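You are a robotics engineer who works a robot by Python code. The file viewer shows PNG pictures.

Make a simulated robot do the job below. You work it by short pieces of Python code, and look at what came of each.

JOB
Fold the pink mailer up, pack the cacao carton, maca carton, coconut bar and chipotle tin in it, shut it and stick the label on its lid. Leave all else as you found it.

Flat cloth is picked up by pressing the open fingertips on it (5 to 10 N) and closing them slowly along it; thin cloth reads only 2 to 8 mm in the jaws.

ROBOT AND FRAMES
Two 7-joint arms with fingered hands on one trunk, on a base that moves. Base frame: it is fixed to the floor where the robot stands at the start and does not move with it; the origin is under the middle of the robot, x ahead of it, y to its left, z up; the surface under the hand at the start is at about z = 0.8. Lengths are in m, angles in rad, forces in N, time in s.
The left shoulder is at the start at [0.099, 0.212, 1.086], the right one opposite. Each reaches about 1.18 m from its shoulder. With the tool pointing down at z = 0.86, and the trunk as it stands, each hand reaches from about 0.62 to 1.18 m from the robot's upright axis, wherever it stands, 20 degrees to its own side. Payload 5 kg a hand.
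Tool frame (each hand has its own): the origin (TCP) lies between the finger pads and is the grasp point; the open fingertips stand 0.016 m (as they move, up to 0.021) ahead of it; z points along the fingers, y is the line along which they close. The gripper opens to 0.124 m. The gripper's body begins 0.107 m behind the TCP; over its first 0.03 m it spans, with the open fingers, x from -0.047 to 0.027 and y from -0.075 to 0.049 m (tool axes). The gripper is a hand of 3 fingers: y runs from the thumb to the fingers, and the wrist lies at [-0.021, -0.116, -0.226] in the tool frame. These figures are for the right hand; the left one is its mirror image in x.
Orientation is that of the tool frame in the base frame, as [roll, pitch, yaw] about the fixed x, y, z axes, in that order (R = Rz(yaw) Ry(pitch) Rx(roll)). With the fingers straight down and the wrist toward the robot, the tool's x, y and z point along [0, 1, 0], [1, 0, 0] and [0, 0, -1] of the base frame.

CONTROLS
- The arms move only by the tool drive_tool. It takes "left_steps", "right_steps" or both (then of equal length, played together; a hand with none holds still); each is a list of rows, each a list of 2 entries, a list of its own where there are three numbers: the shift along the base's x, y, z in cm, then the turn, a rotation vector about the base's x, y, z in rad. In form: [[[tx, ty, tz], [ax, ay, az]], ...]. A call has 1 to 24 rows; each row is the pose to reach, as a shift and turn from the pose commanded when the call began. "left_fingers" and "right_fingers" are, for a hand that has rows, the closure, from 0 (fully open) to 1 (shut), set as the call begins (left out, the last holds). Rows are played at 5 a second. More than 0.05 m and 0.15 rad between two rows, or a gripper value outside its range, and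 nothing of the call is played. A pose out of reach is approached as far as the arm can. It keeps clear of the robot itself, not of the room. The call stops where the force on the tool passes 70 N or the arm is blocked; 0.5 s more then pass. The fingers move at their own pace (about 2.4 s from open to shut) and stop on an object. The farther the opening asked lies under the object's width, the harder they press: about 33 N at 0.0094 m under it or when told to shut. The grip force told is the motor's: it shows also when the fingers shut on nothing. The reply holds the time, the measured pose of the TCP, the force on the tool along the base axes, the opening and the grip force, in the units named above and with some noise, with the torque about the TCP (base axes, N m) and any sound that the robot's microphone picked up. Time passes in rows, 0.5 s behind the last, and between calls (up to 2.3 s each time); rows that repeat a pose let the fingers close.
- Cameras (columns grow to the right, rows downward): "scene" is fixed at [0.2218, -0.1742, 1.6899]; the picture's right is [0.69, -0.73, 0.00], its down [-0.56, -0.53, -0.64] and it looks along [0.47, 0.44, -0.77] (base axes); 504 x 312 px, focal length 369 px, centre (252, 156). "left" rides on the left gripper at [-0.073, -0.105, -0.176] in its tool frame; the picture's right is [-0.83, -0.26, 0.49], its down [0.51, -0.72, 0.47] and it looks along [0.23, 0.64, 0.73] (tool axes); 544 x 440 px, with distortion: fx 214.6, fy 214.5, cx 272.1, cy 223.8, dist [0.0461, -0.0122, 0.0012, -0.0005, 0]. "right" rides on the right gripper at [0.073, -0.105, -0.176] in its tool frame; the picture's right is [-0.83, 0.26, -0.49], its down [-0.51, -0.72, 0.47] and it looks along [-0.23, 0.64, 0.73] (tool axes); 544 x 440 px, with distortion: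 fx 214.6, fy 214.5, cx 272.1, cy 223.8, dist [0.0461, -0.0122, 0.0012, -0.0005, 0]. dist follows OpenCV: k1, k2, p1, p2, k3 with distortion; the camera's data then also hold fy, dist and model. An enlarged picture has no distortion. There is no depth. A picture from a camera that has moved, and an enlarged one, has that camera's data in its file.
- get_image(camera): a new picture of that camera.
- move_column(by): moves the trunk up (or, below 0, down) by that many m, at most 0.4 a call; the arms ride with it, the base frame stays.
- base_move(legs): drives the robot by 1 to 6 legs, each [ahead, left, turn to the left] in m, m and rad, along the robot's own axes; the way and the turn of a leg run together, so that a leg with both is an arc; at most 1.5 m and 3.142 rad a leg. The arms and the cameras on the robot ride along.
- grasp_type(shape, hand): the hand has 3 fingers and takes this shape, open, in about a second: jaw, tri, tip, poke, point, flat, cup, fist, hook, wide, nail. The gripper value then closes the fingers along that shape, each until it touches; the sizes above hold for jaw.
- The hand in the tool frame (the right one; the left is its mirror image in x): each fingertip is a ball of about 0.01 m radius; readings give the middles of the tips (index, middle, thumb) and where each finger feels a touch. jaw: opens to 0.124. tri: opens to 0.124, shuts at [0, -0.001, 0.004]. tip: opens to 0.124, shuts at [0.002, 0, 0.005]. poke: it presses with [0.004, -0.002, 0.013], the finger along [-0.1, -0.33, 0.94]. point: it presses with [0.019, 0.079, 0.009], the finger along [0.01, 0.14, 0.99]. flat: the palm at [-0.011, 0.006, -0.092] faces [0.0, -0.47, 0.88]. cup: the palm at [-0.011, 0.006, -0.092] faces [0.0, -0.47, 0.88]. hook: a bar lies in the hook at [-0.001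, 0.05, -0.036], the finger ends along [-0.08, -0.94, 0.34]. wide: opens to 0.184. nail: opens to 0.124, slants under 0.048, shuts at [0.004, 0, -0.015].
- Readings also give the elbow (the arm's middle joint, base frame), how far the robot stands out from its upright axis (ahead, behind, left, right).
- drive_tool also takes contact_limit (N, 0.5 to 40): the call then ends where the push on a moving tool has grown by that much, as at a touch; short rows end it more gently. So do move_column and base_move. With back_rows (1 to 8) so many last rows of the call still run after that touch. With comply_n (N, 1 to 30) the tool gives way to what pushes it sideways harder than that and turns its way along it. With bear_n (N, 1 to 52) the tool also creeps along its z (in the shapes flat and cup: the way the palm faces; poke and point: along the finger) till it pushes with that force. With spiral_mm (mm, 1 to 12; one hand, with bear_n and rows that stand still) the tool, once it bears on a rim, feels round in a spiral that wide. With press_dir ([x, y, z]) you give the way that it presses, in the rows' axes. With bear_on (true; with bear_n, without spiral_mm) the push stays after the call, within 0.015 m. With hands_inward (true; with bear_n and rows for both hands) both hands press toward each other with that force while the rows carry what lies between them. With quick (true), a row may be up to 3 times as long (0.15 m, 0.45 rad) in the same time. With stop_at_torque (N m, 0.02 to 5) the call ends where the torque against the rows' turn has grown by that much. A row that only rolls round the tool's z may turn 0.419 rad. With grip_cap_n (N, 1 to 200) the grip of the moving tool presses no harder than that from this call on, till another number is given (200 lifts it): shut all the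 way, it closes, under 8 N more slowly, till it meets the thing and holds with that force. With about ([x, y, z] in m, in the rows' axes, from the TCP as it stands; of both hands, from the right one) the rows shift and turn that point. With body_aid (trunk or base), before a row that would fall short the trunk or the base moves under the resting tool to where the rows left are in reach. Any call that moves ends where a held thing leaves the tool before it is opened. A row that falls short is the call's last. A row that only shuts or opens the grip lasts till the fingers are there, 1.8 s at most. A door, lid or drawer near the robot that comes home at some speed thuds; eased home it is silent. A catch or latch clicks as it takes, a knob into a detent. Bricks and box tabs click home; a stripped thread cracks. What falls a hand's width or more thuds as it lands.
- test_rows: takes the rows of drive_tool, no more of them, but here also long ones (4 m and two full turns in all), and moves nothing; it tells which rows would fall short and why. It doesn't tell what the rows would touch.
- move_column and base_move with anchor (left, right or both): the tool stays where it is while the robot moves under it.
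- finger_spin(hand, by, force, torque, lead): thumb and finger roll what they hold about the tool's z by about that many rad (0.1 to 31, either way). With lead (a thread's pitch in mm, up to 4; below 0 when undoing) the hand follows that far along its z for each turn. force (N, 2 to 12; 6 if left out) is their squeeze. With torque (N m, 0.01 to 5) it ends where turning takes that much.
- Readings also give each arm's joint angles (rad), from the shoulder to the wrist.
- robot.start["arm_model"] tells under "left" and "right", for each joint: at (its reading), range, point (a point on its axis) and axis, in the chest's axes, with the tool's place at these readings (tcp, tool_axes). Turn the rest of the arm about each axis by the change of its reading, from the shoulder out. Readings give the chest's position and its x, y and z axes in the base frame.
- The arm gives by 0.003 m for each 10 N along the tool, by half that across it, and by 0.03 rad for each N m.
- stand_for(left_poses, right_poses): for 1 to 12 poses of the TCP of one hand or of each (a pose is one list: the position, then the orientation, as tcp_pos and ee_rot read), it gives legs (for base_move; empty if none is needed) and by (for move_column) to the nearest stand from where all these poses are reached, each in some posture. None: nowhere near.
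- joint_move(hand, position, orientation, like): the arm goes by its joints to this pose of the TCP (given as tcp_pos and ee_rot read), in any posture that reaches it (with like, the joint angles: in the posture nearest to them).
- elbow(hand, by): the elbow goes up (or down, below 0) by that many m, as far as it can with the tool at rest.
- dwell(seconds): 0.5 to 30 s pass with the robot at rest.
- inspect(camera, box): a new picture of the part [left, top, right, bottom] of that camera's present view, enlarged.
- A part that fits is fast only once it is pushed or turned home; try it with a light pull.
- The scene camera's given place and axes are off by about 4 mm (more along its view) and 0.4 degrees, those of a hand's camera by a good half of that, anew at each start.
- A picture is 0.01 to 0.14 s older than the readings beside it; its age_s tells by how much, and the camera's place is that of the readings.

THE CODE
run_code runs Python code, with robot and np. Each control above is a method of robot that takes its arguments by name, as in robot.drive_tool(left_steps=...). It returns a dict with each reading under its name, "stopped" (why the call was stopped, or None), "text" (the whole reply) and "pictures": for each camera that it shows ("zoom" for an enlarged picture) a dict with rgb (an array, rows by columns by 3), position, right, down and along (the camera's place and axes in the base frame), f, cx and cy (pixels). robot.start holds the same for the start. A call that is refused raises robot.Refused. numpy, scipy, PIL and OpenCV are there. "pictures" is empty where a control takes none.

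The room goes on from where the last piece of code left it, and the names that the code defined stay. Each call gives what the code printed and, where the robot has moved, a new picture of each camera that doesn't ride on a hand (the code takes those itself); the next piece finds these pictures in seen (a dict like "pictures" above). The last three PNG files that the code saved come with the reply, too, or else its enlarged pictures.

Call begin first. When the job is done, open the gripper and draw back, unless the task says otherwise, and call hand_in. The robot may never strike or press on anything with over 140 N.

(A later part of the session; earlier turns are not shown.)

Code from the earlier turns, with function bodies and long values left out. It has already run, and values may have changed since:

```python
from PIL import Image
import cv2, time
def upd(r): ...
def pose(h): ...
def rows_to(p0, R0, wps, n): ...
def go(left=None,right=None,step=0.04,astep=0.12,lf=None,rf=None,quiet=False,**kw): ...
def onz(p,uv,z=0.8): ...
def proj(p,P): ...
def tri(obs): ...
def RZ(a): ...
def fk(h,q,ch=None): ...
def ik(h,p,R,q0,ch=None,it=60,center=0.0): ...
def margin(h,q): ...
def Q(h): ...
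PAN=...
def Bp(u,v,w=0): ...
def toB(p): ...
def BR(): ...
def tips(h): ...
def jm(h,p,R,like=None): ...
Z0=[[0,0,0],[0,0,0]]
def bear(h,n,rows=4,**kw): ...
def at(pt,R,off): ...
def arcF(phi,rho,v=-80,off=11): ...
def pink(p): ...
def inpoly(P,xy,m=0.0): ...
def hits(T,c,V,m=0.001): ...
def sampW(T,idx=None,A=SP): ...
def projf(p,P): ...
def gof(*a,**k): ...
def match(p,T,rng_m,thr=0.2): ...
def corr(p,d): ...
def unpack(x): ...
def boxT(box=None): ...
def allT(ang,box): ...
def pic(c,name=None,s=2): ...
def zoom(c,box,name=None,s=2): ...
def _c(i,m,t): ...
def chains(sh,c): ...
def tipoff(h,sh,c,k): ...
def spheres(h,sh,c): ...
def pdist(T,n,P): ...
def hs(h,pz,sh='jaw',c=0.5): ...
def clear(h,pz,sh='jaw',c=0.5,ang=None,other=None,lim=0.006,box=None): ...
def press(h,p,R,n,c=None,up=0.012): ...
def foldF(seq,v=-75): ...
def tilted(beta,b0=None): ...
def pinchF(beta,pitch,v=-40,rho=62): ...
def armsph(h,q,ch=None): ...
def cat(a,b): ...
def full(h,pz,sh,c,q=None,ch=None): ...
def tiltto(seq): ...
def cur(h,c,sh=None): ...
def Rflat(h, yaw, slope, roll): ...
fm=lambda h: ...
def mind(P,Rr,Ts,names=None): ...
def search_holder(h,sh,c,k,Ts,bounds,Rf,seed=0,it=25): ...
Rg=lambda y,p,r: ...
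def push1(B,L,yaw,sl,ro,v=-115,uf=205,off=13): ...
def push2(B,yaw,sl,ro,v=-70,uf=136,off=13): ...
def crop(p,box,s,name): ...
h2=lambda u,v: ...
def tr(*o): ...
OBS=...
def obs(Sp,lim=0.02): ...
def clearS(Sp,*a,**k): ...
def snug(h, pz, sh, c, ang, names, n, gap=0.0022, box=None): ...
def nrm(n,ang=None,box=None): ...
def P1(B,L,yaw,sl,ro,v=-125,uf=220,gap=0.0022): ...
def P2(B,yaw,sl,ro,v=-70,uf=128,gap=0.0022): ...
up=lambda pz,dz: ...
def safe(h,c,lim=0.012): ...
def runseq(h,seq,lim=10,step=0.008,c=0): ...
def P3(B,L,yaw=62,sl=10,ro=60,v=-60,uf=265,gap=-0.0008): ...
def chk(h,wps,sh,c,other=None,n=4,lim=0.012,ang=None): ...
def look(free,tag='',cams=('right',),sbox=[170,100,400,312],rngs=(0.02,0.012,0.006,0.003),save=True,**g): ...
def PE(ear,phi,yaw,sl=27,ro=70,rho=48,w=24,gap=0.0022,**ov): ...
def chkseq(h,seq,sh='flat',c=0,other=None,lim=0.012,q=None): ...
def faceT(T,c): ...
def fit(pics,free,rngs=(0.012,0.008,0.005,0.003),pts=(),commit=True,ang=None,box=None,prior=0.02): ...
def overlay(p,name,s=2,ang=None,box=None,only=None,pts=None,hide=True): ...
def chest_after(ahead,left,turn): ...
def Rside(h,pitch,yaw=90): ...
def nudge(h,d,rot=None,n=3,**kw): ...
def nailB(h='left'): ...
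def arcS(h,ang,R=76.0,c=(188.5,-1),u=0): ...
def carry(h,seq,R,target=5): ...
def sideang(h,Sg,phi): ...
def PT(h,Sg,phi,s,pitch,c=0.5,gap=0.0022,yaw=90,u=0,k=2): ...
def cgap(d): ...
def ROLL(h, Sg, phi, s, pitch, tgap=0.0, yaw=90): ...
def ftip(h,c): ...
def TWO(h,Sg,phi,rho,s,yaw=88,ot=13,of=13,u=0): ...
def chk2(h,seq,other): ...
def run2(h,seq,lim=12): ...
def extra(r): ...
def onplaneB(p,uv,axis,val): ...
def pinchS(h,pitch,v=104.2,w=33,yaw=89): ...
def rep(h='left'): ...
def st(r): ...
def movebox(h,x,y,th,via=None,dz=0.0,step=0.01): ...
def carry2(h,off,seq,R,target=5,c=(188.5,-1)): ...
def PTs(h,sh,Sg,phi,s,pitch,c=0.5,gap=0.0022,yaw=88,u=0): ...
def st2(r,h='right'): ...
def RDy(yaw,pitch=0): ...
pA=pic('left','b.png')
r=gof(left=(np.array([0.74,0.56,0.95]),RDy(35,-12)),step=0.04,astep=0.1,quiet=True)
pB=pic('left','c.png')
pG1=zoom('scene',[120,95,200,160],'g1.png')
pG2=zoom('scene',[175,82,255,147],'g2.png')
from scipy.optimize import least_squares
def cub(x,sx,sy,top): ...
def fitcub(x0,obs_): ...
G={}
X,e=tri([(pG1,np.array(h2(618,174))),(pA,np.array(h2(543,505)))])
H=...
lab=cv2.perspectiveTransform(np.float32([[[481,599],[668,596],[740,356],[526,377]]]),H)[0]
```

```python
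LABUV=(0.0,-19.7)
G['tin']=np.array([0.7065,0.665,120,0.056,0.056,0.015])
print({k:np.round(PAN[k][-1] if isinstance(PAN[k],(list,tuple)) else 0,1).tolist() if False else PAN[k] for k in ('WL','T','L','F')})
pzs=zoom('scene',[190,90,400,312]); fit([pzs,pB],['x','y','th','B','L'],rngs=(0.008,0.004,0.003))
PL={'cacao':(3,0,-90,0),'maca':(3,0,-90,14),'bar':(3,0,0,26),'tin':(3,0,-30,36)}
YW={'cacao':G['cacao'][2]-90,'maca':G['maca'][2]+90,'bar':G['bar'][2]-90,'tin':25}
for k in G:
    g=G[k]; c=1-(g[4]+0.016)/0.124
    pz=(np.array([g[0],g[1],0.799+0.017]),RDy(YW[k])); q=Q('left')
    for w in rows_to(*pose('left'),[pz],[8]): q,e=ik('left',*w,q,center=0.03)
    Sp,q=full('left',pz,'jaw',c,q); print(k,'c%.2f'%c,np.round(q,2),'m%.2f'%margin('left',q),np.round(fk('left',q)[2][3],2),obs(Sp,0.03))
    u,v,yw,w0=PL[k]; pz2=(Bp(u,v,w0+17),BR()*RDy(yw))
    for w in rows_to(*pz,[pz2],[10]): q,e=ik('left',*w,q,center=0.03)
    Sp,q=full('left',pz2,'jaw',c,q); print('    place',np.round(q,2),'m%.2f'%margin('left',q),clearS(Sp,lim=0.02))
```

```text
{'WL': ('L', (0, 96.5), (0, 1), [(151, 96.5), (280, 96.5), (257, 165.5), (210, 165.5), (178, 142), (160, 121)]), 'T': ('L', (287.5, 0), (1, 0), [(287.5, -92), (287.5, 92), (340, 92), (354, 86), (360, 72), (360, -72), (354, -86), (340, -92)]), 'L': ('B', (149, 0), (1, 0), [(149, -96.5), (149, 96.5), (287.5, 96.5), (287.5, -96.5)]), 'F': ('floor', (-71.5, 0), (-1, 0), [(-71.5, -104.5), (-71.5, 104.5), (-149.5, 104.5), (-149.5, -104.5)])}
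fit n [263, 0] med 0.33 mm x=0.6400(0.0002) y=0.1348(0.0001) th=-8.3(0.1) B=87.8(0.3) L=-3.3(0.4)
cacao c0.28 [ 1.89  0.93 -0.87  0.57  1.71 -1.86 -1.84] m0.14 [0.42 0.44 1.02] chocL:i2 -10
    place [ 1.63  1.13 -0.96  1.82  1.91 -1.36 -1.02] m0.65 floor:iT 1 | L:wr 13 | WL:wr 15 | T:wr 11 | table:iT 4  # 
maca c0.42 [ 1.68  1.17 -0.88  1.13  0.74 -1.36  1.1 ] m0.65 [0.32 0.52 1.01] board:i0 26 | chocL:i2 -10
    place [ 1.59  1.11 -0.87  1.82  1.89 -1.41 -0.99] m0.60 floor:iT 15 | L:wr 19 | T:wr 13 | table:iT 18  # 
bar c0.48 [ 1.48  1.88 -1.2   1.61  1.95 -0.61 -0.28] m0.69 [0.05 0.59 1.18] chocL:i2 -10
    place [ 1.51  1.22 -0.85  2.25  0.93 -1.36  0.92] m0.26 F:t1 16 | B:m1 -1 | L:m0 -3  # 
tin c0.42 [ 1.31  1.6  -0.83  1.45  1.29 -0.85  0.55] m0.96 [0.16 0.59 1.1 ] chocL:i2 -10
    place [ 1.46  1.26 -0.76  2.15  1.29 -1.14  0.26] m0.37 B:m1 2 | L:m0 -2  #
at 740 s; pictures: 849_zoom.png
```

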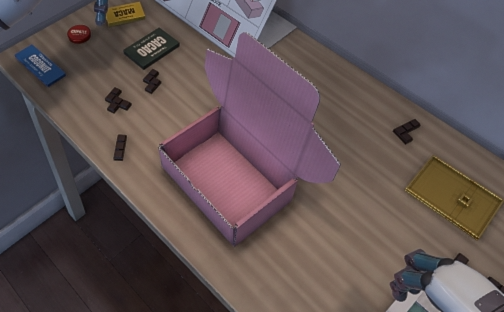

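```python
OBS.pop('chocL'); OBS['ch1']=((0.52,0.30,0.8),(0.585,0.38,0.813)); OBS['ch2']=((0.585,0.385,0.8),(0.675,0.49,0.813)); OBS['ch3']=((0.69,0.39,0.8),(0.76,0.465,0.813)); OBS['ch4']=((0.81,0.26,0.8),(0.885,0.345,0.813))
def gpose(k,h=0.017):
    g=G[k]; return (np.array([g[0],g[1],0.799+h]),RDy(YW[k]))
def ovG(p,k,name):
    im=np.ascontiguousarray(cv2.resize(p['rgb'],None,fx=2,fy=2,interpolation=cv2.INTER_CUBIC)); g=G[k]
    P=np.array([cub(g,a,b,1) for a,b in ((1,1),(1,-1),(-1,-1),(-1,1))]); U=(proj(p,P)+0.25)*2
    cv2.polylines(im,[np.round(U).astype(np.int32)],True,(0,255,0),1); Image.fromarray(im).save(name)
from PIL import Image
pz=gpose('cacao',0.06)
r=gof(left=[(np.array([0.76,0.52,0.93]),RDy(-30)),(np.array([0.79,0.50,0.91]),RDy(YW['cacao'])),pz],lf=0.27,step=0.03,astep=0.12); print(Q('left'),r['left_elbow'],obs(cur('left',0.27)),r['left_fingertips'])
p_=zoom('left',[150,150,400,370]); ovG(p_,'cacao','b.png')
```

```text
t 747.9 stopped: None
  left [0.7941, 0.501, 0.8589] [3.141, 0.003, -0.058] F [-0.8, 0.5, -0.1] w 0.0924 g 0.1
   * left joints allow a turn about the tool's z of: [0.175, -4.712]
[ 1.923  0.92  -0.759  0.585  1.62  -1.943 -1.792] [0.4174, 0.4412, 1.0331]  [[-0.0074, 0.0554, 0.0052], [0.0156, 0.0548, 0.0047], [-0.0001, -0.0558, 0.0046]]
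at 748 s; pictures: scene, b.png
```

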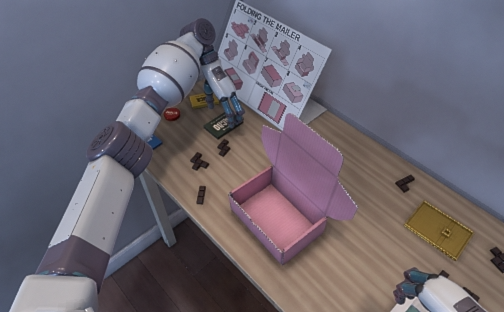

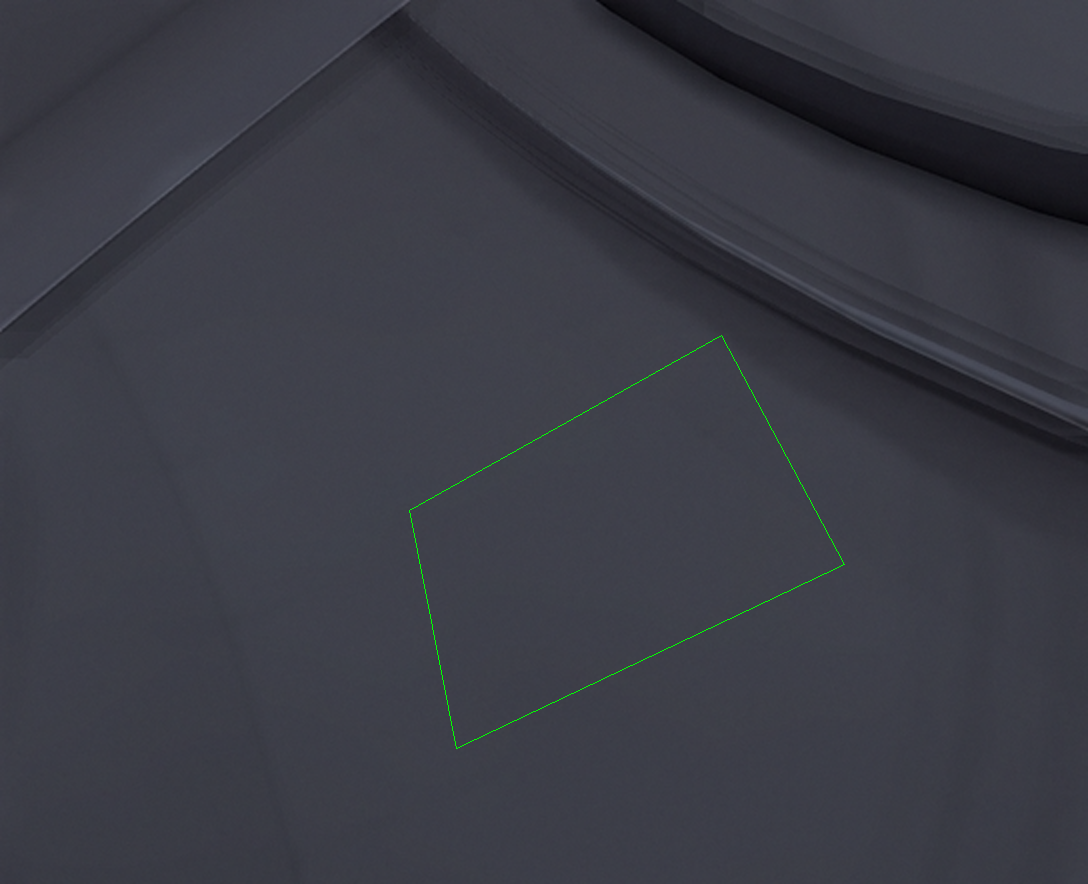

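```python
r=go(left=gpose('cacao',0.026),step=0.008,quiet=True); print(r['left_tcp_pos'],r['left_wrist_force'],r['stopped'])
r=go(left=gpose('cacao',0.010),step=0.002,contact_limit=2.0,quiet=True); print(r['left_tcp_pos'],r['left_wrist_force'],r['stopped'],r.get('left_touch'),np.round(tips('left'),4))
p_=zoom('scene',[180,85,270,150]); ovG(p_,'cacao','b.png')
```

```text
[0.7951, 0.5011, 0.8232] [0.2, 0.8, -0.2] None
[0.796, 0.5002, 0.816] [0.0, -0.1, 0.4] stopped in row 7 (left hand): the force on the tool changed by as much as was asked; the commanded pose now lies on the row's line, as far along as the tool got [None, [0.0099, 0.0547, 0.0159], None] [[0.7854 0.4454 0.8104]
 [0.8084 0.4446 0.811 ]
 [0.7991 0.5559 0.8118]]
at 751 s; pictures: scene, b.png
```

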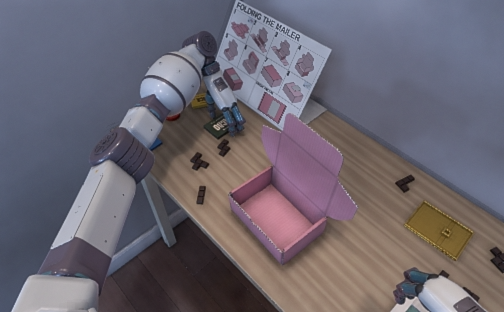

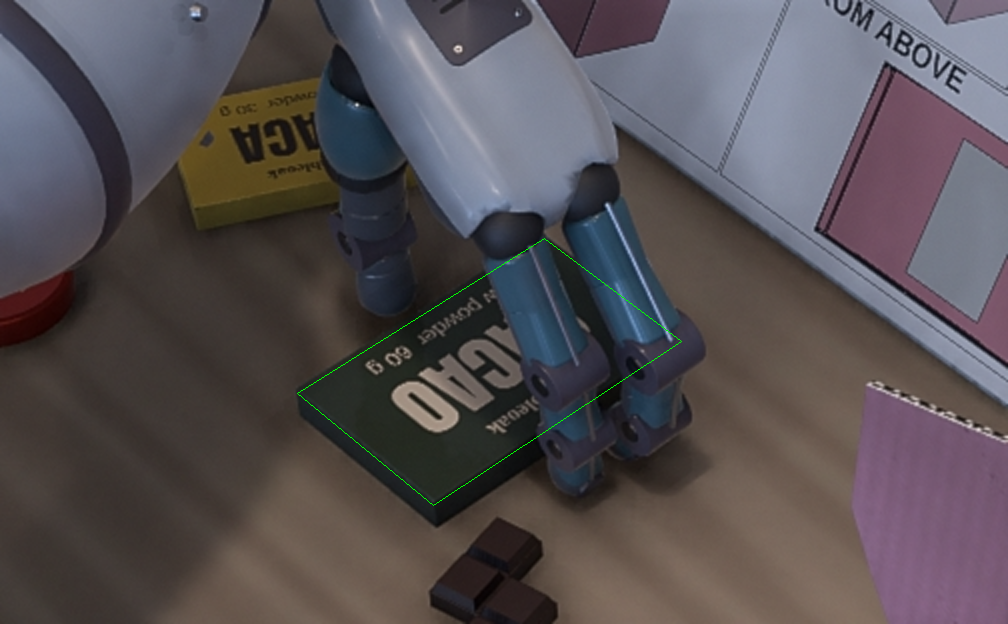

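```python
def grab(h,cap=9,c=0.7):
    r=upd(robot.drive_tool(**{h+'_steps':[Z0]*8,h+'_fingers':c},grip_cap_n=cap)); print('grab',r[h+'_grip_width'],r[h+'_grasp_force'],r[h+'_wrist_force'],r.get(h+'_touch'),r['stopped'],extra(r)); return r
r=grab('left',9,0.65)
r=nudge('left',[0,0,0.03],n=6); print(r['left_grip_width'],r['left_grasp_force'],r['left_wrist_force'],r.get('left_touch'),r['stopped'],extra(r))
p_=zoom('scene',[180,85,270,150],'b.png')
```

```text
grab 0.0693 9.5 [0.2, 0.7, -0.3] [[-0.0089, 0.0365, 0.0041], [0.015, 0.0367, 0.0056], [0.0001, -0.0381, 0.0038]] None []
0.0693 8.6 [0.6, -0.7, -0.2] [[-0.0089, 0.0369, 0.005], [0.0162, 0.0354, 0.0054], [-0.0004, -0.0375, 0.003]] None []
at 755 s; pictures: scene, b.png
```

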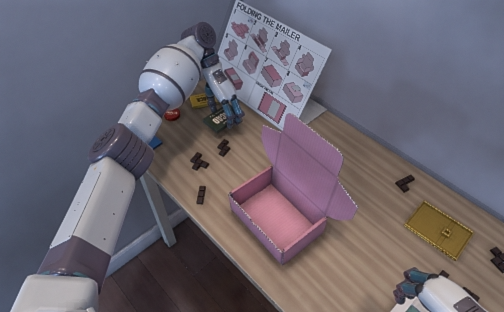

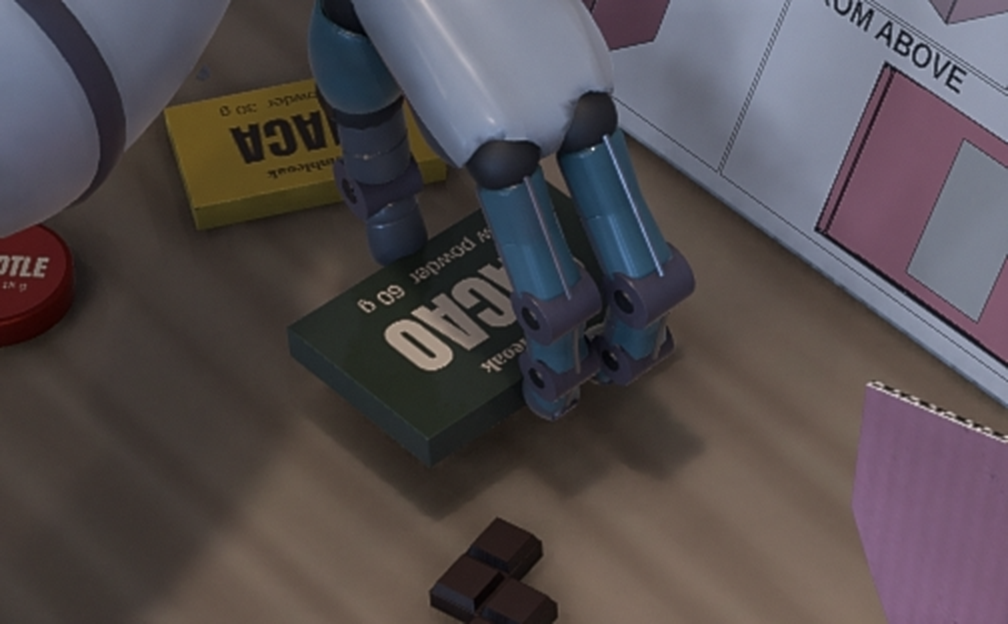

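```python
Rp=BR()*RDy(-90)
W=[(np.array([0.77,0.50,0.915]),RDy(YW['cacao'])),(Bp(-25,300,125),Rp),(Bp(-15,100,125),Rp),(Bp(1,0,122),Rp)]
chk('left',W+[(Bp(1,0,17),Rp)],'jaw',0.42,n=3,lim=0.02)
r=go(left=W,step=0.025,astep=0.08); print(r['left_elbow'],extra(r))
pl=pic('left','b.png'); pz=zoom('scene',[210,130,370,280],'a.png')
```

```text
[ 93. 381.  67.]   #  m0.05
[ 84. 380.  90.]   #  m0.03
[ 76. 378. 112.]   #  m0.03
[ 42. 352. 117.]   #  m0.06
[  9. 326. 121.]   #  m0.10
[-25. 300. 125.]   #  m0.15
[-22. 233. 125.]   #  m0.24
[-18. 167. 125.]   #  m0.31
[-15. 100. 125.]   #  m0.37
[-10.  67. 124.]   #  m0.39
[ -4.  33. 123.]   #  m0.41
[  1.   0. 122.]   #  m0.43
[ 1.  0. 87.]   #  m0.47
[ 1.  0. 52.] T:wr 16  #  m0.52
[ 1.  0. 17.] floor:iT 1 | L:wr 15 | WL:wr 17 | T:wr 13 | table:iT 4  #  m0.56
t 760.4 stopped: None
  left [0.6411, 0.1348, 0.924] [-3.138, -0.001, -0.143] F [0.3, 0.2, 0.3] w 0.0688 g 9.0
   * left_touch: [[-0.009, 0.0375, 0.0059], [0.0157, 0.0366, 0.0053], [-0.0004, -0.0381, 0.0046]]
   * left joints allow a turn about the tool's z of: [2.269, -3.665]
[0.3488, 0.4919, 0.9836] []
at 760 s; pictures: scene, b.png, a.png
```

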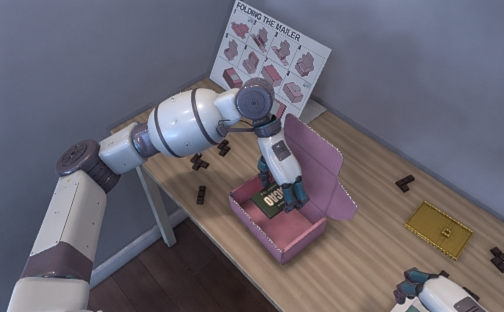

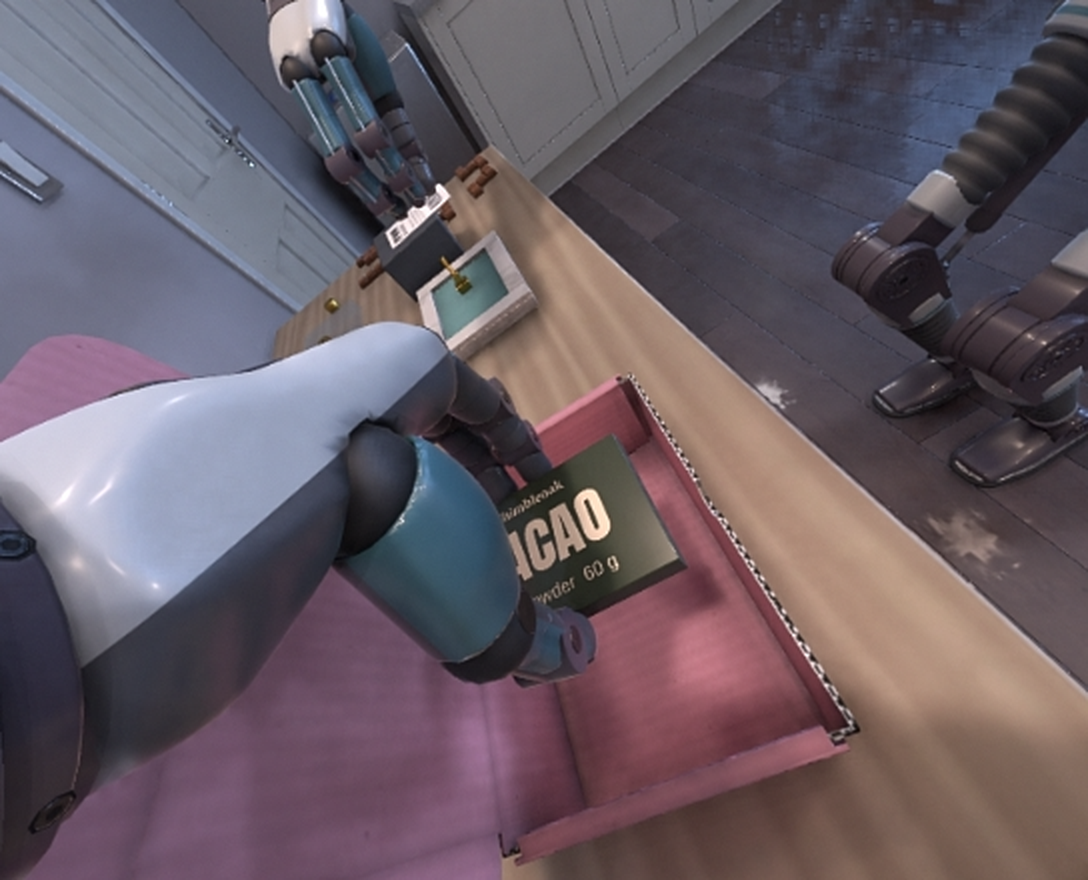

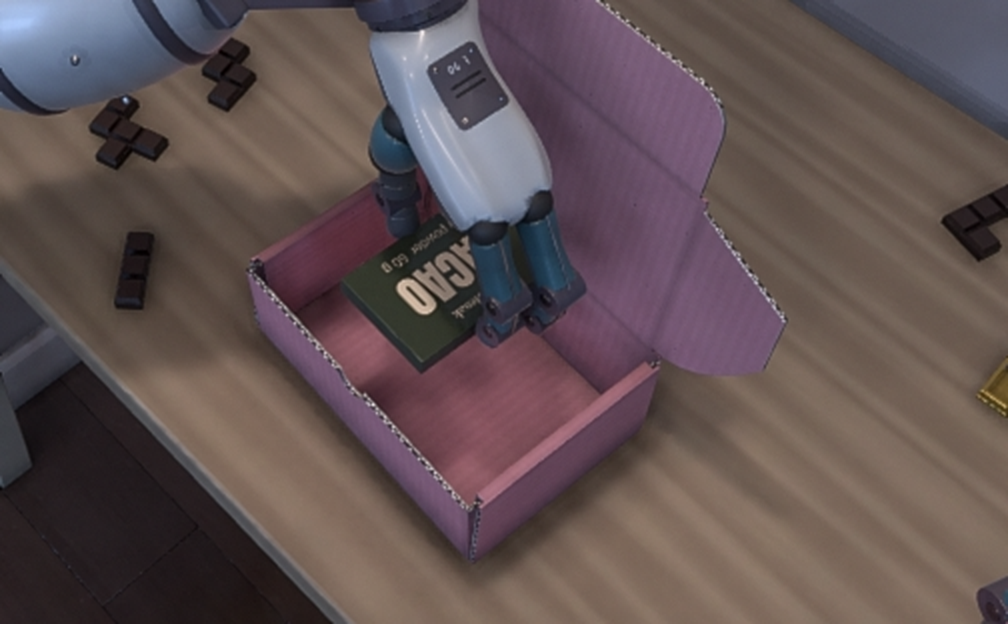

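```python
A,e=tri([(pl,np.array(h2(612,434))),(pz,np.array(h2(423,360)))]); B_,e2=tri([(pl,np.array(h2(686,566))),(pz,np.array(h2(341,282)))]); print(toB(A),toB(B_),e,e2,toB(pose('left')[0]))
fit([pl,pz],['x','y','th'],rngs=(0.005,0.003)); print(toB(A),toB(B_),toB(pose('left')[0]))
```

```text
[-54.4746 -35.2878 119.3638] [-55.6973  39.397  112.8478] [0.0950801036239433, 0.07340274569185679] [0.5363729029235574, 0.3326767930538912] [  1.0935   0.1271 121.393 ]
fit n [112, 212] med 0.65 mm x=0.6400(0.0001) y=0.1355(0.0001) th=-8.1(0.1)
[-54.5018 -35.72   119.3638] [-55.4411  38.9689 112.8478] [  1.2003  -0.5162 121.393 ]
at 760 s; pictures: none, as the robot has not moved
```

```python
def setdown(h,u,v,w0,Rp,copen,upw=125):
    r=go(**{h:[(Bp(u,v,pose_w(h)),Rp),(Bp(u,v,w0+30),Rp)]},step=0.012,quiet=True); print('near',r[h+'_wrist_force'],r['stopped'],extra(r))
    r=go(**{h:(Bp(u,v,w0+10),Rp)},step=0.002,contact_limit=2.5,quiet=True); print('down',np.round(toB(pose(h)[0]),1),r[h+'_wrist_force'],r['stopped'],r[h+'_grip_width'],extra(r))
    return r
def pose_w(h): return toB(pose(h)[0])[2]
def letgo(h,c,upw=125):
    r=upd(robot.drive_tool(**{h+'_steps':[Z0]*3,h+'_fingers':c})); print('open',r[h+'_grip_width'],r[h+'_wrist_force'],r.get(h+'_touch'),extra(r))
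    p,R=pose(h); b=toB(p); r=gof(**{h:[(Bp(b[0],b[1],b[2]+20),R),(Bp(b[0]-4,b[1],upw),R)]},step=0.01,quiet=True); print('up',r[h+'_wrist_force'],r['stopped'],extra(r)); return r
Rp=BR()*RDy(-90)
r=setdown('left',6,0,0,Rp,0.3)
if r['stopped'] and pose_w('left')<26: r=letgo('left',0.3)
pl=pic('left','b.png'); pz=zoom('scene',[210,130,370,280],'a.png')
```

```text
near [-0.6, -0.4, -0.5] None []
down [ 5.   0.  17.3] [0.2, -0.8, 1.2] stopped in row 9 (left hand): the force on the tool changed by as much as was asked; the commanded pose now lies on the row's line, as far along as the tool got 0.0687 ["stopped in row 9 (left hand): the force on the tool changed by as much as was asked; the commanded pose now lies on the row's line, as far along as the tool got"]
open 0.0888 [0.6, 0.1, 0.7] [None, [0.0096, 0.0563, 0.016], None] []
up [-0.1, -0.5, 0.8] None []
at 769 s; pictures: scene, b.png, a.png
```

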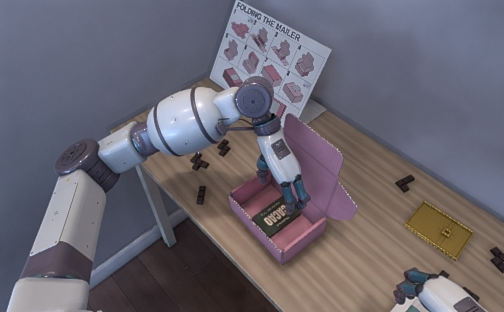

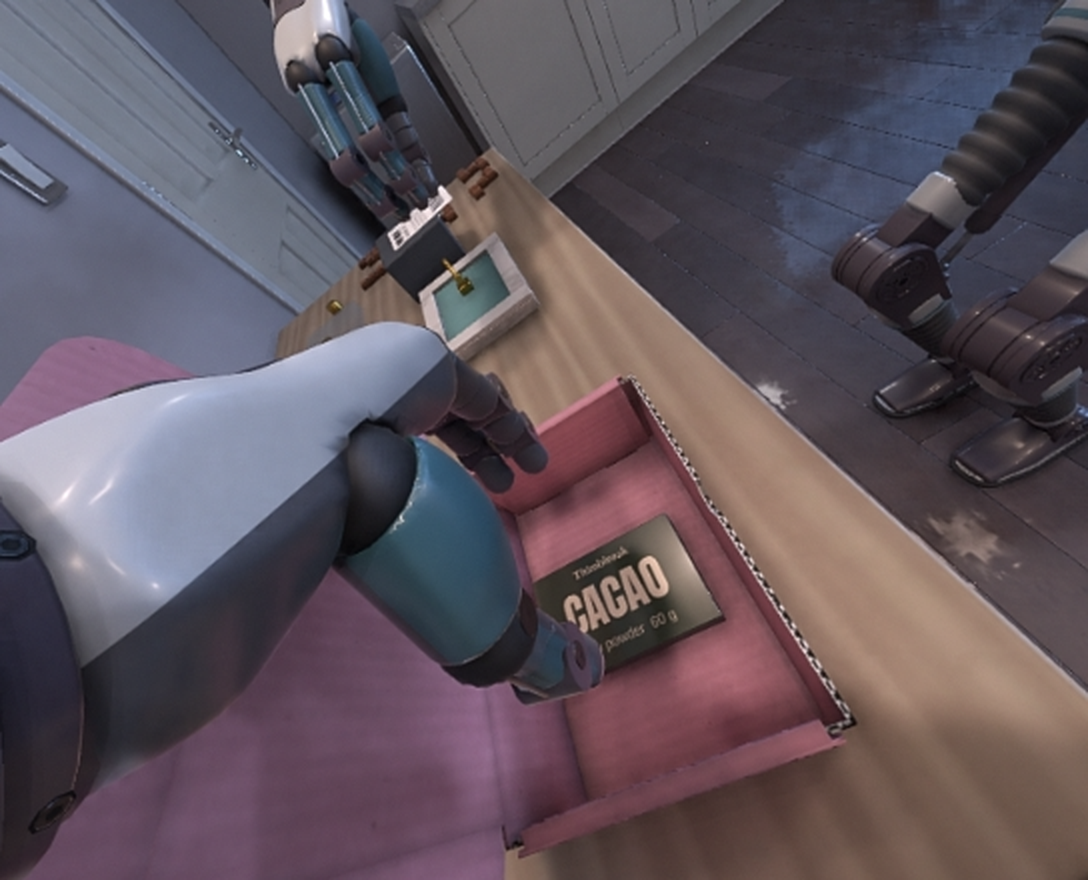

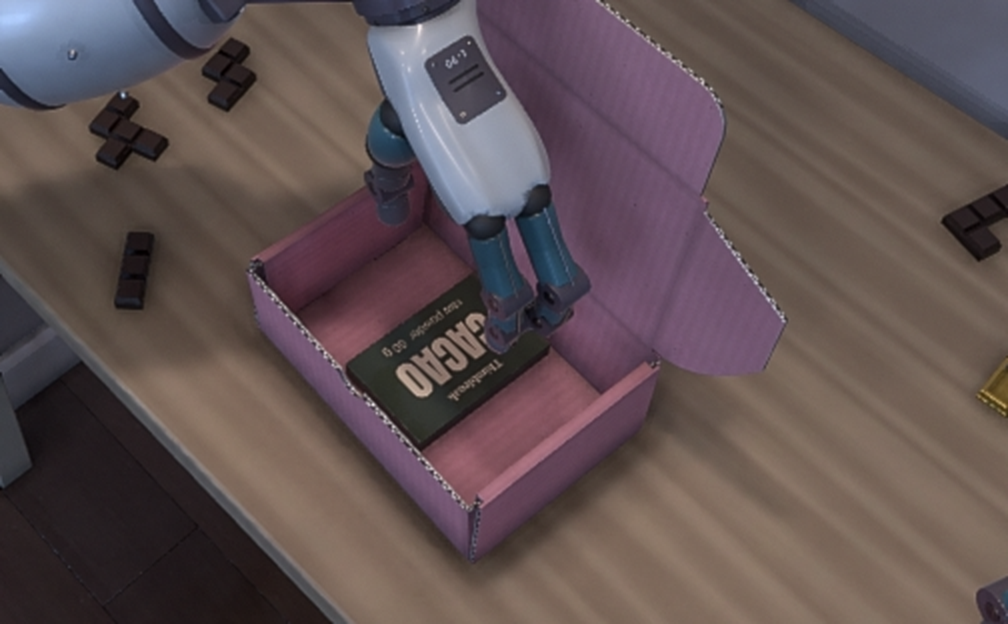

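```python
W=[(Bp(-30,110,140),Rp),(np.array([0.62,0.40,0.95]),RDy(-35)),(np.array([0.76,0.57,0.92]),RDy(30)),gpose('maca',0.06)]
chk('left',W,'jaw',0.42,n=2,lim=0.02)
r=gof(left=W,lf=0.41,step=0.035,astep=0.13); print(Q('left'),r['left_elbow'],obs(cur('left',0.41)))
p_=zoom('left',[170,170,380,350]); ovG(p_,'maca','b.png')
```

```text
[-15.  55. 132.]   #  m0.40
[-30. 110. 140.]   #  m0.37
[-43. 184. 144.]   #  m0.69
[-57. 258. 147.]   #  m0.63
[  0. 351. 132.]   #  m0.76
[ 57. 445. 117.]   #  m0.66
[ 89. 486.  87.]   #  m0.56
[121. 526.  57.]   #  m0.51
t 775.7 stopped: None
  left [0.8348, 0.6423, 0.8604] [3.139, -0.002, 2.639] F [0.1, 0.1, -0.3] w 0.0733 g 0.1
   * left joints allow a turn about the tool's z of: [1.745, -1.047]
[ 1.642  1.119 -0.67   1.133  0.63  -1.468  1.005] [0.3313, 0.5083, 0.9942]
at 776 s; pictures: scene, b.png
```

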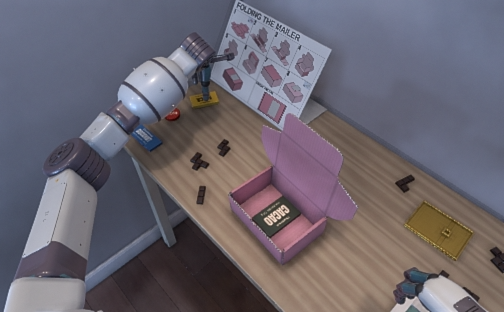

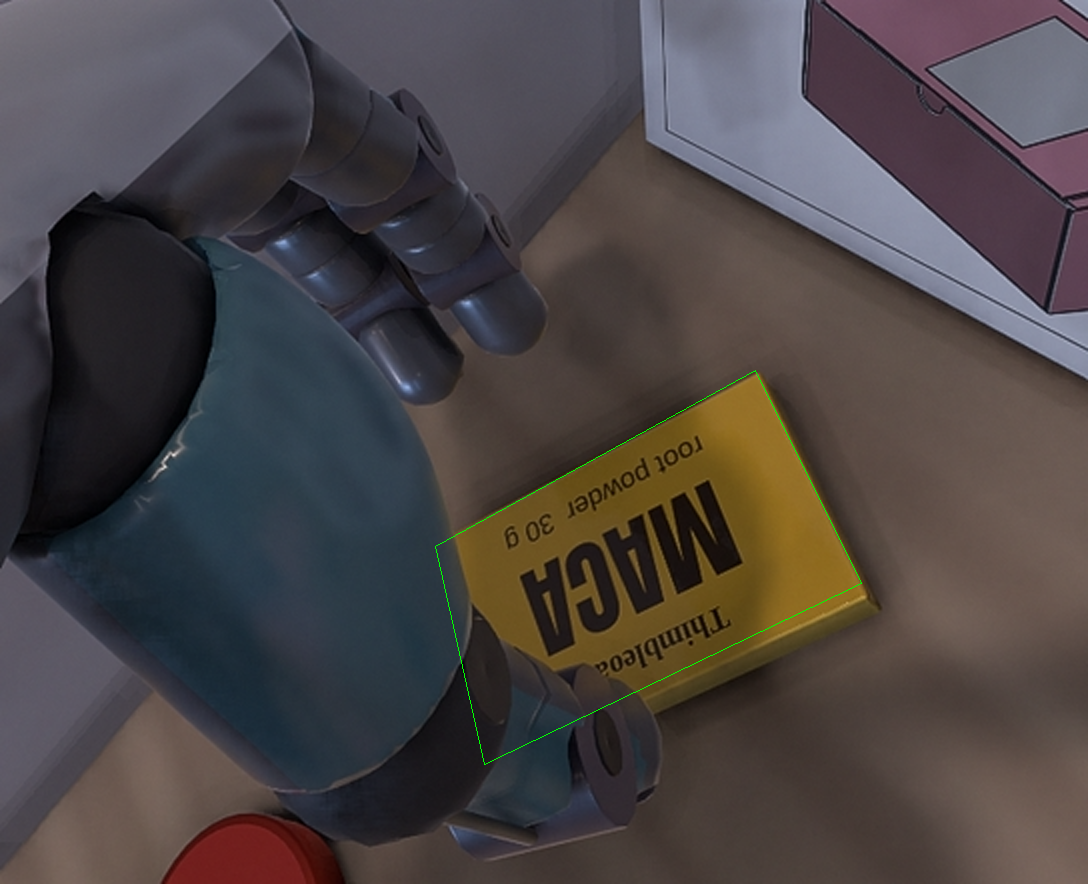

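```python
def pick(k,cap=8,c=0.8):
    r=go(left=gpose(k,0.026),step=0.008,quiet=True); print(r['left_tcp_pos'],r['left_wrist_force'],r['stopped'])
    r=go(left=gpose(k,0.010),step=0.002,contact_limit=2.0,quiet=True); print(r['left_tcp_pos'],r['left_wrist_force'],r['stopped'],r.get('left_touch'))
    if r['left_tcp_pos'][2]>0.820: print('too high'); return r
    r=grab('left',cap,c)
    r=nudge('left',[0,0,0.03],n=6); print(r['left_grip_width'],r['left_grasp_force'],r['left_wrist_force'],r.get('left_touch'),r['stopped'],extra(r)); return r
r=pick('maca')
p_=zoom('left',[170,170,380,350],'b.png')
```

```text
[0.8372, 0.6424, 0.8237] [0.4, -0.4, 0.5] None
[0.8362, 0.6424, 0.8156] [0.6, 0.2, -0.7] stopped in row 7 (left hand): the force on the tool changed by as much as was asked; the commanded pose now lies on the row's line, as far along as the tool got None
grab 0.0518 8.3 [-1.2, 0.3, -0.1] [[-0.0086, 0.0268, 0.0048], [0.0159, 0.027, 0.0047], [-0.0003, -0.0308, 0.0041]] None []
0.0518 8.1 [-1.0, -0.4, -0.3] [[-0.0081, 0.0268, 0.0052], [0.016, 0.0272, 0.0052], [-0.0007, -0.0303, 0.0037]] None []
at 783 s; pictures: scene, b.png
```

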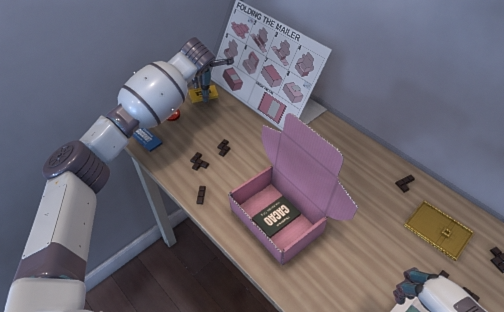

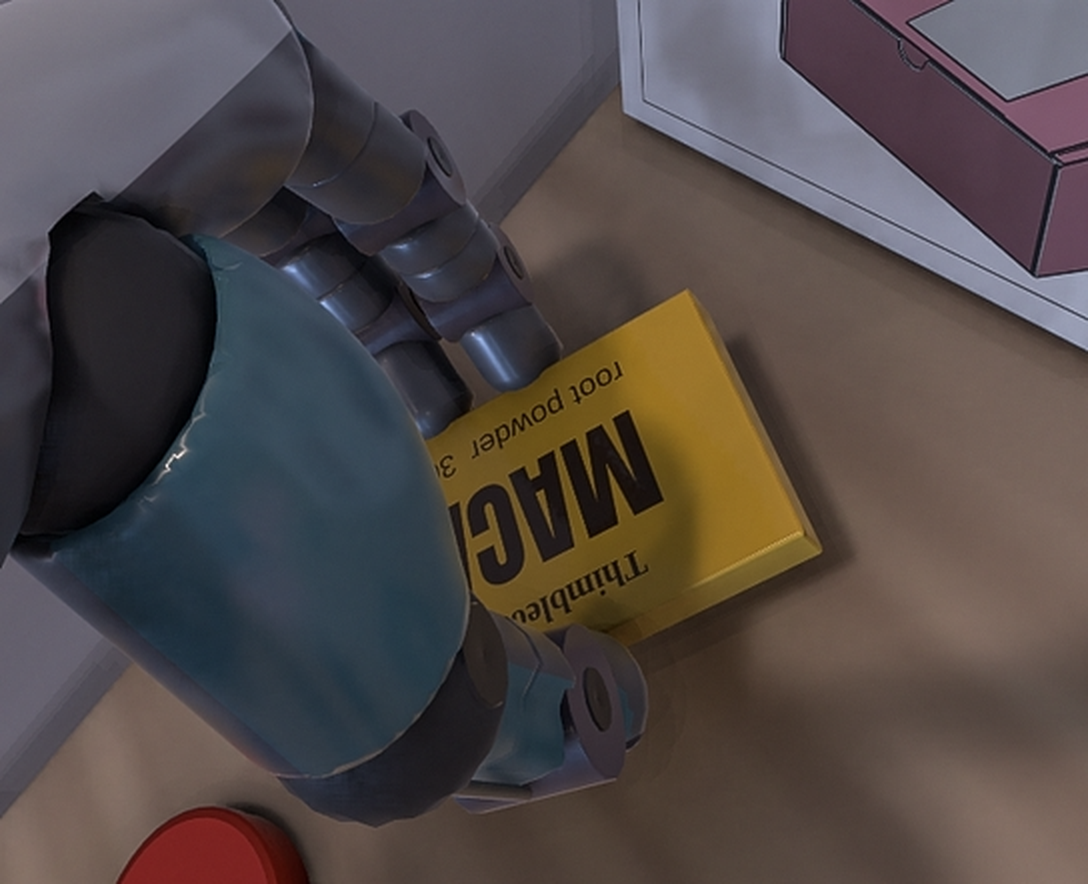

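```python
W=[gpose('maca',0.08),(np.array([0.76,0.57,0.92]),RDy(30)),(np.array([0.62,0.40,0.94]),RDy(-35)),(Bp(-30,110,130),Rp),(Bp(2,0,122),Rp)]
r=go(left=W,step=0.025,astep=0.1); print(r['left_elbow'],extra(r))
if not r['stopped'] and r['left_grip_width']>0.045:
    r=setdown('left',6,0,14,Rp,0.44)
    if r['stopped'] and pose_w('left')<38: r=letgo('left',0.44)
pl=pic('left','b.png'); pz=zoom('scene',[210,130,370,280],'a.png')
```

```text
t 791.2 stopped: None
  left [0.6405, 0.1354, 0.9244] [-3.137, 0.002, -0.137] F [-0.3, -0.3, 0.4] w 0.0518 g 8.1
   * left_touch: [[-0.0074, 0.0272, 0.0045], [0.0165, 0.0271, 0.0052], [-0.0007, -0.0302, 0.0036]]
   * left joints allow a turn about the tool's z of: [2.269, -3.665]
[0.3499, 0.4928, 0.9804] []
near [-0.4, 1.0, 0.5] None []
down [ 4.4  0.  30.7] [-0.5, -0.8, 0.0] stopped in row 9 (left hand): the force on the tool changed by as much as was asked; the commanded pose now lies on the row's line, as far along as the tool got 0.0521 ["stopped in row 9 (left hand): the force on the tool changed by as much as was asked; the commanded pose now lies on the row's line, as far along as the tool got"]
open 0.0697 [-0.2, -0.4, 0.6] None []
up [0.3, -0.6, -0.4] None []
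at 800 s; pictures: scene, b.png, a.png
```

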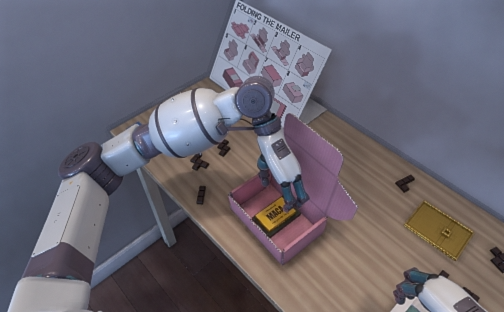

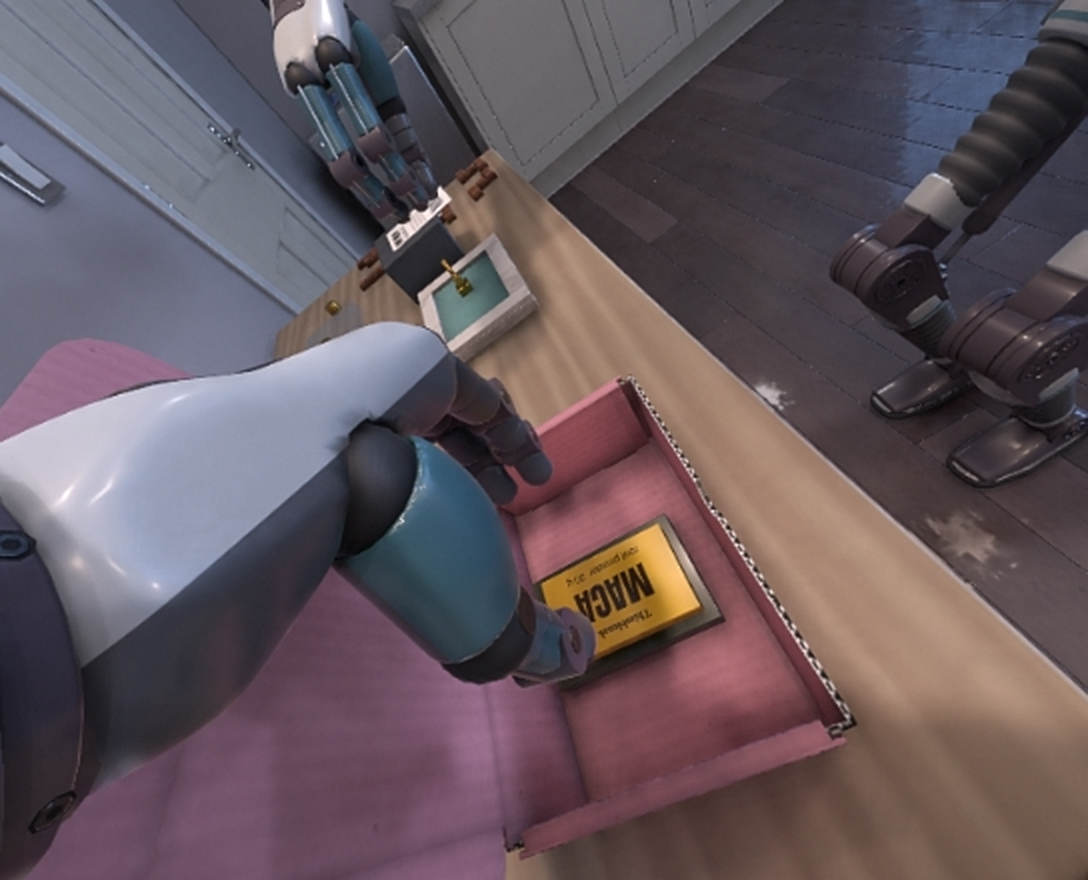

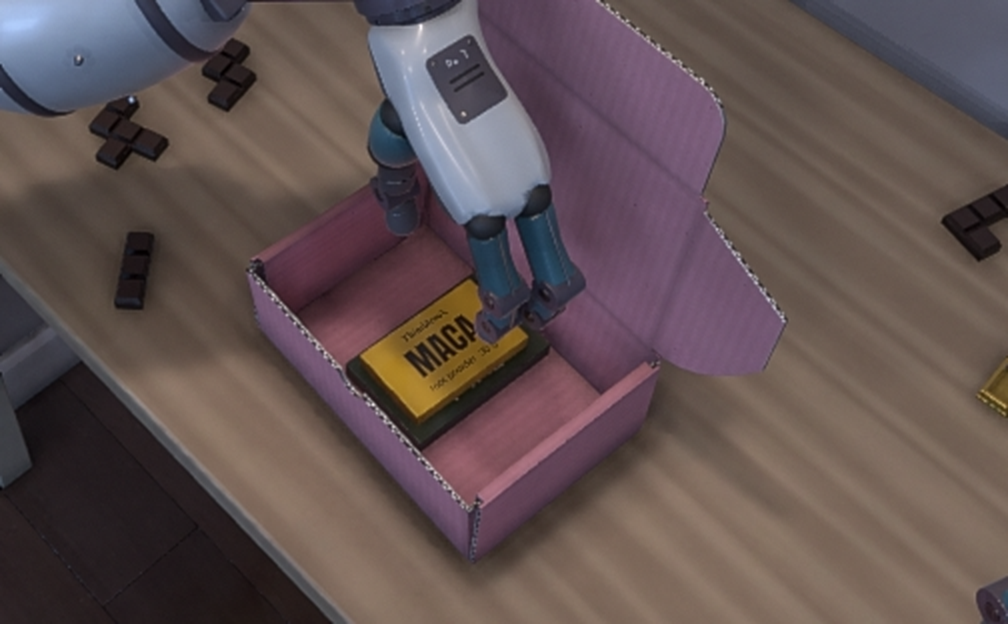

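```python
W=[(Bp(-30,110,140),Rp),(np.array([0.60,0.42,0.94]),RDy(-35)),(np.array([0.585,0.64,0.91]),RDy(YW['bar'])),gpose('bar',0.06)]
r=gof(left=W,lf=0.47,step=0.035,astep=0.13); print(Q('left'),r['left_elbow'],obs(cur('left',0.47),0.04))
p_=zoom('left',[170,170,380,350]); ovG(p_,'bar','b.png')
Rb=BR()*RDy(0)
for u in (-6,-8,-10):
    for w in (43,120):
        print(u,w,clearS(hs('left',(Bp(u,0,w),Rb),'jaw',0.52),lim=0.02))
```

```text
t 804.8 stopped: None
  left [0.5781, 0.6558, 0.8589] [3.141, 0.001, 1.536] F [0.8, -0.1, 0.2] w 0.0652 g 0.0
   * left joints allow a turn about the tool's z of: [1.92, -0.349]
[ 1.339  1.927 -1.058  1.616  2.033 -0.632 -0.314] [0.0474, 0.5817, 1.2125] 
-6 43 F:t1 9 | B:m0 8 | L:m0 7  # 
-6 120 L:m0 15  # 
-8 43 F:t1 7 | B:m0 10 | L:m0 9  # 
-8 120 L:m0 16  # 
-10 43 F:t1 5 | B:m0 12 | L:m0 11  # 
-10 120 L:m0 18  #
at 805 s; pictures: scene, b.png
```

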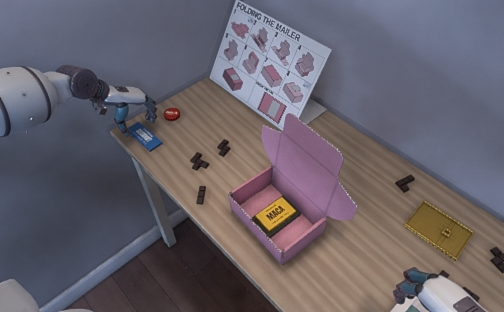

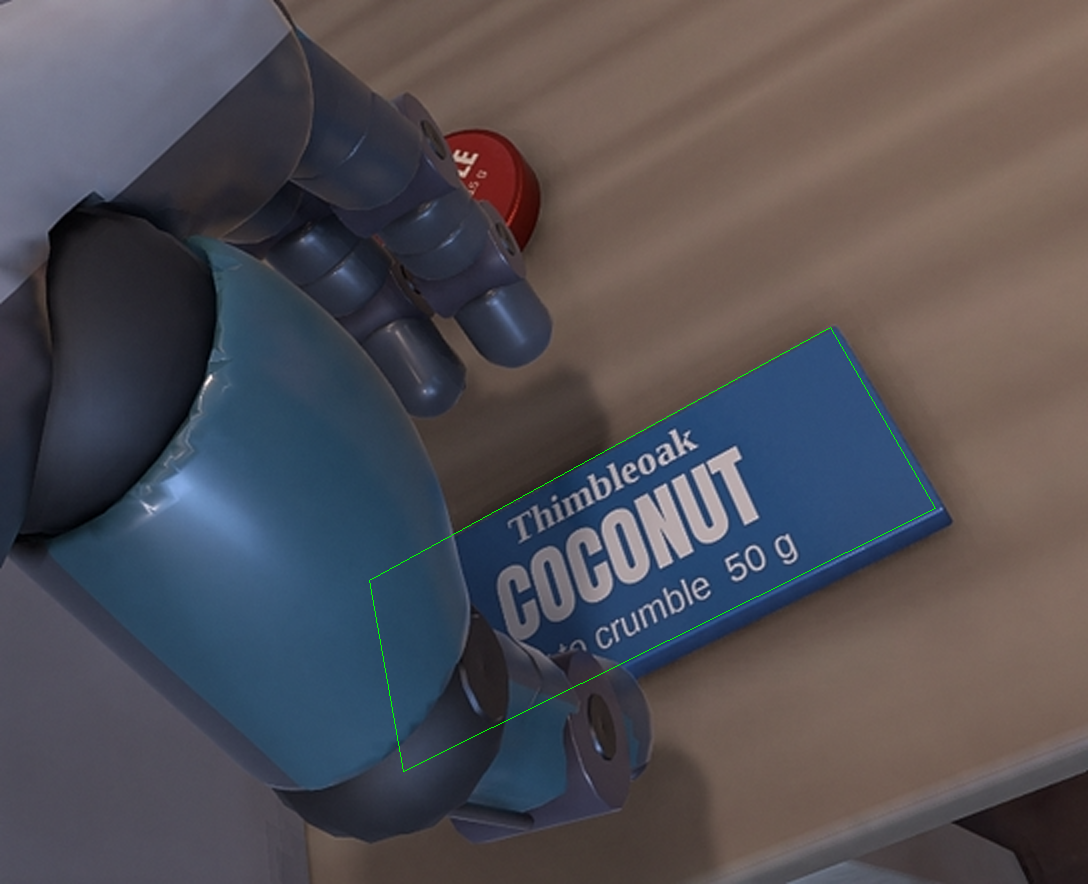

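```python
r=pick('bar',8,0.85)
p_=zoom('left',[170,170,380,350],'b.png')
```

```text
[0.5789, 0.6539, 0.825] [-0.5, -0.3, -0.8] None
[0.581, 0.6547, 0.8171] [0.4, -0.1, 0.0] stopped in row 7 (left hand): the force on the tool changed by as much as was asked; the commanded pose now lies on the row's line, as far along as the tool got [None, [0.0093, 0.0412, 0.0154], None]
grab 0.0445 7.9 [0.0, 1.1, 0.9] [[-0.0094, 0.0236, 0.0059], [0.0155, 0.0224, 0.0059], [-0.0004, -0.0274, 0.0071]] None []
0.0444 8.6 [-0.4, 0.3, 0.2] [[-0.0094, 0.0234, 0.0061], [0.0159, 0.0232, 0.0055], [0.0001, -0.0264, 0.0079]] None []
at 812 s; pictures: scene, b.png
```

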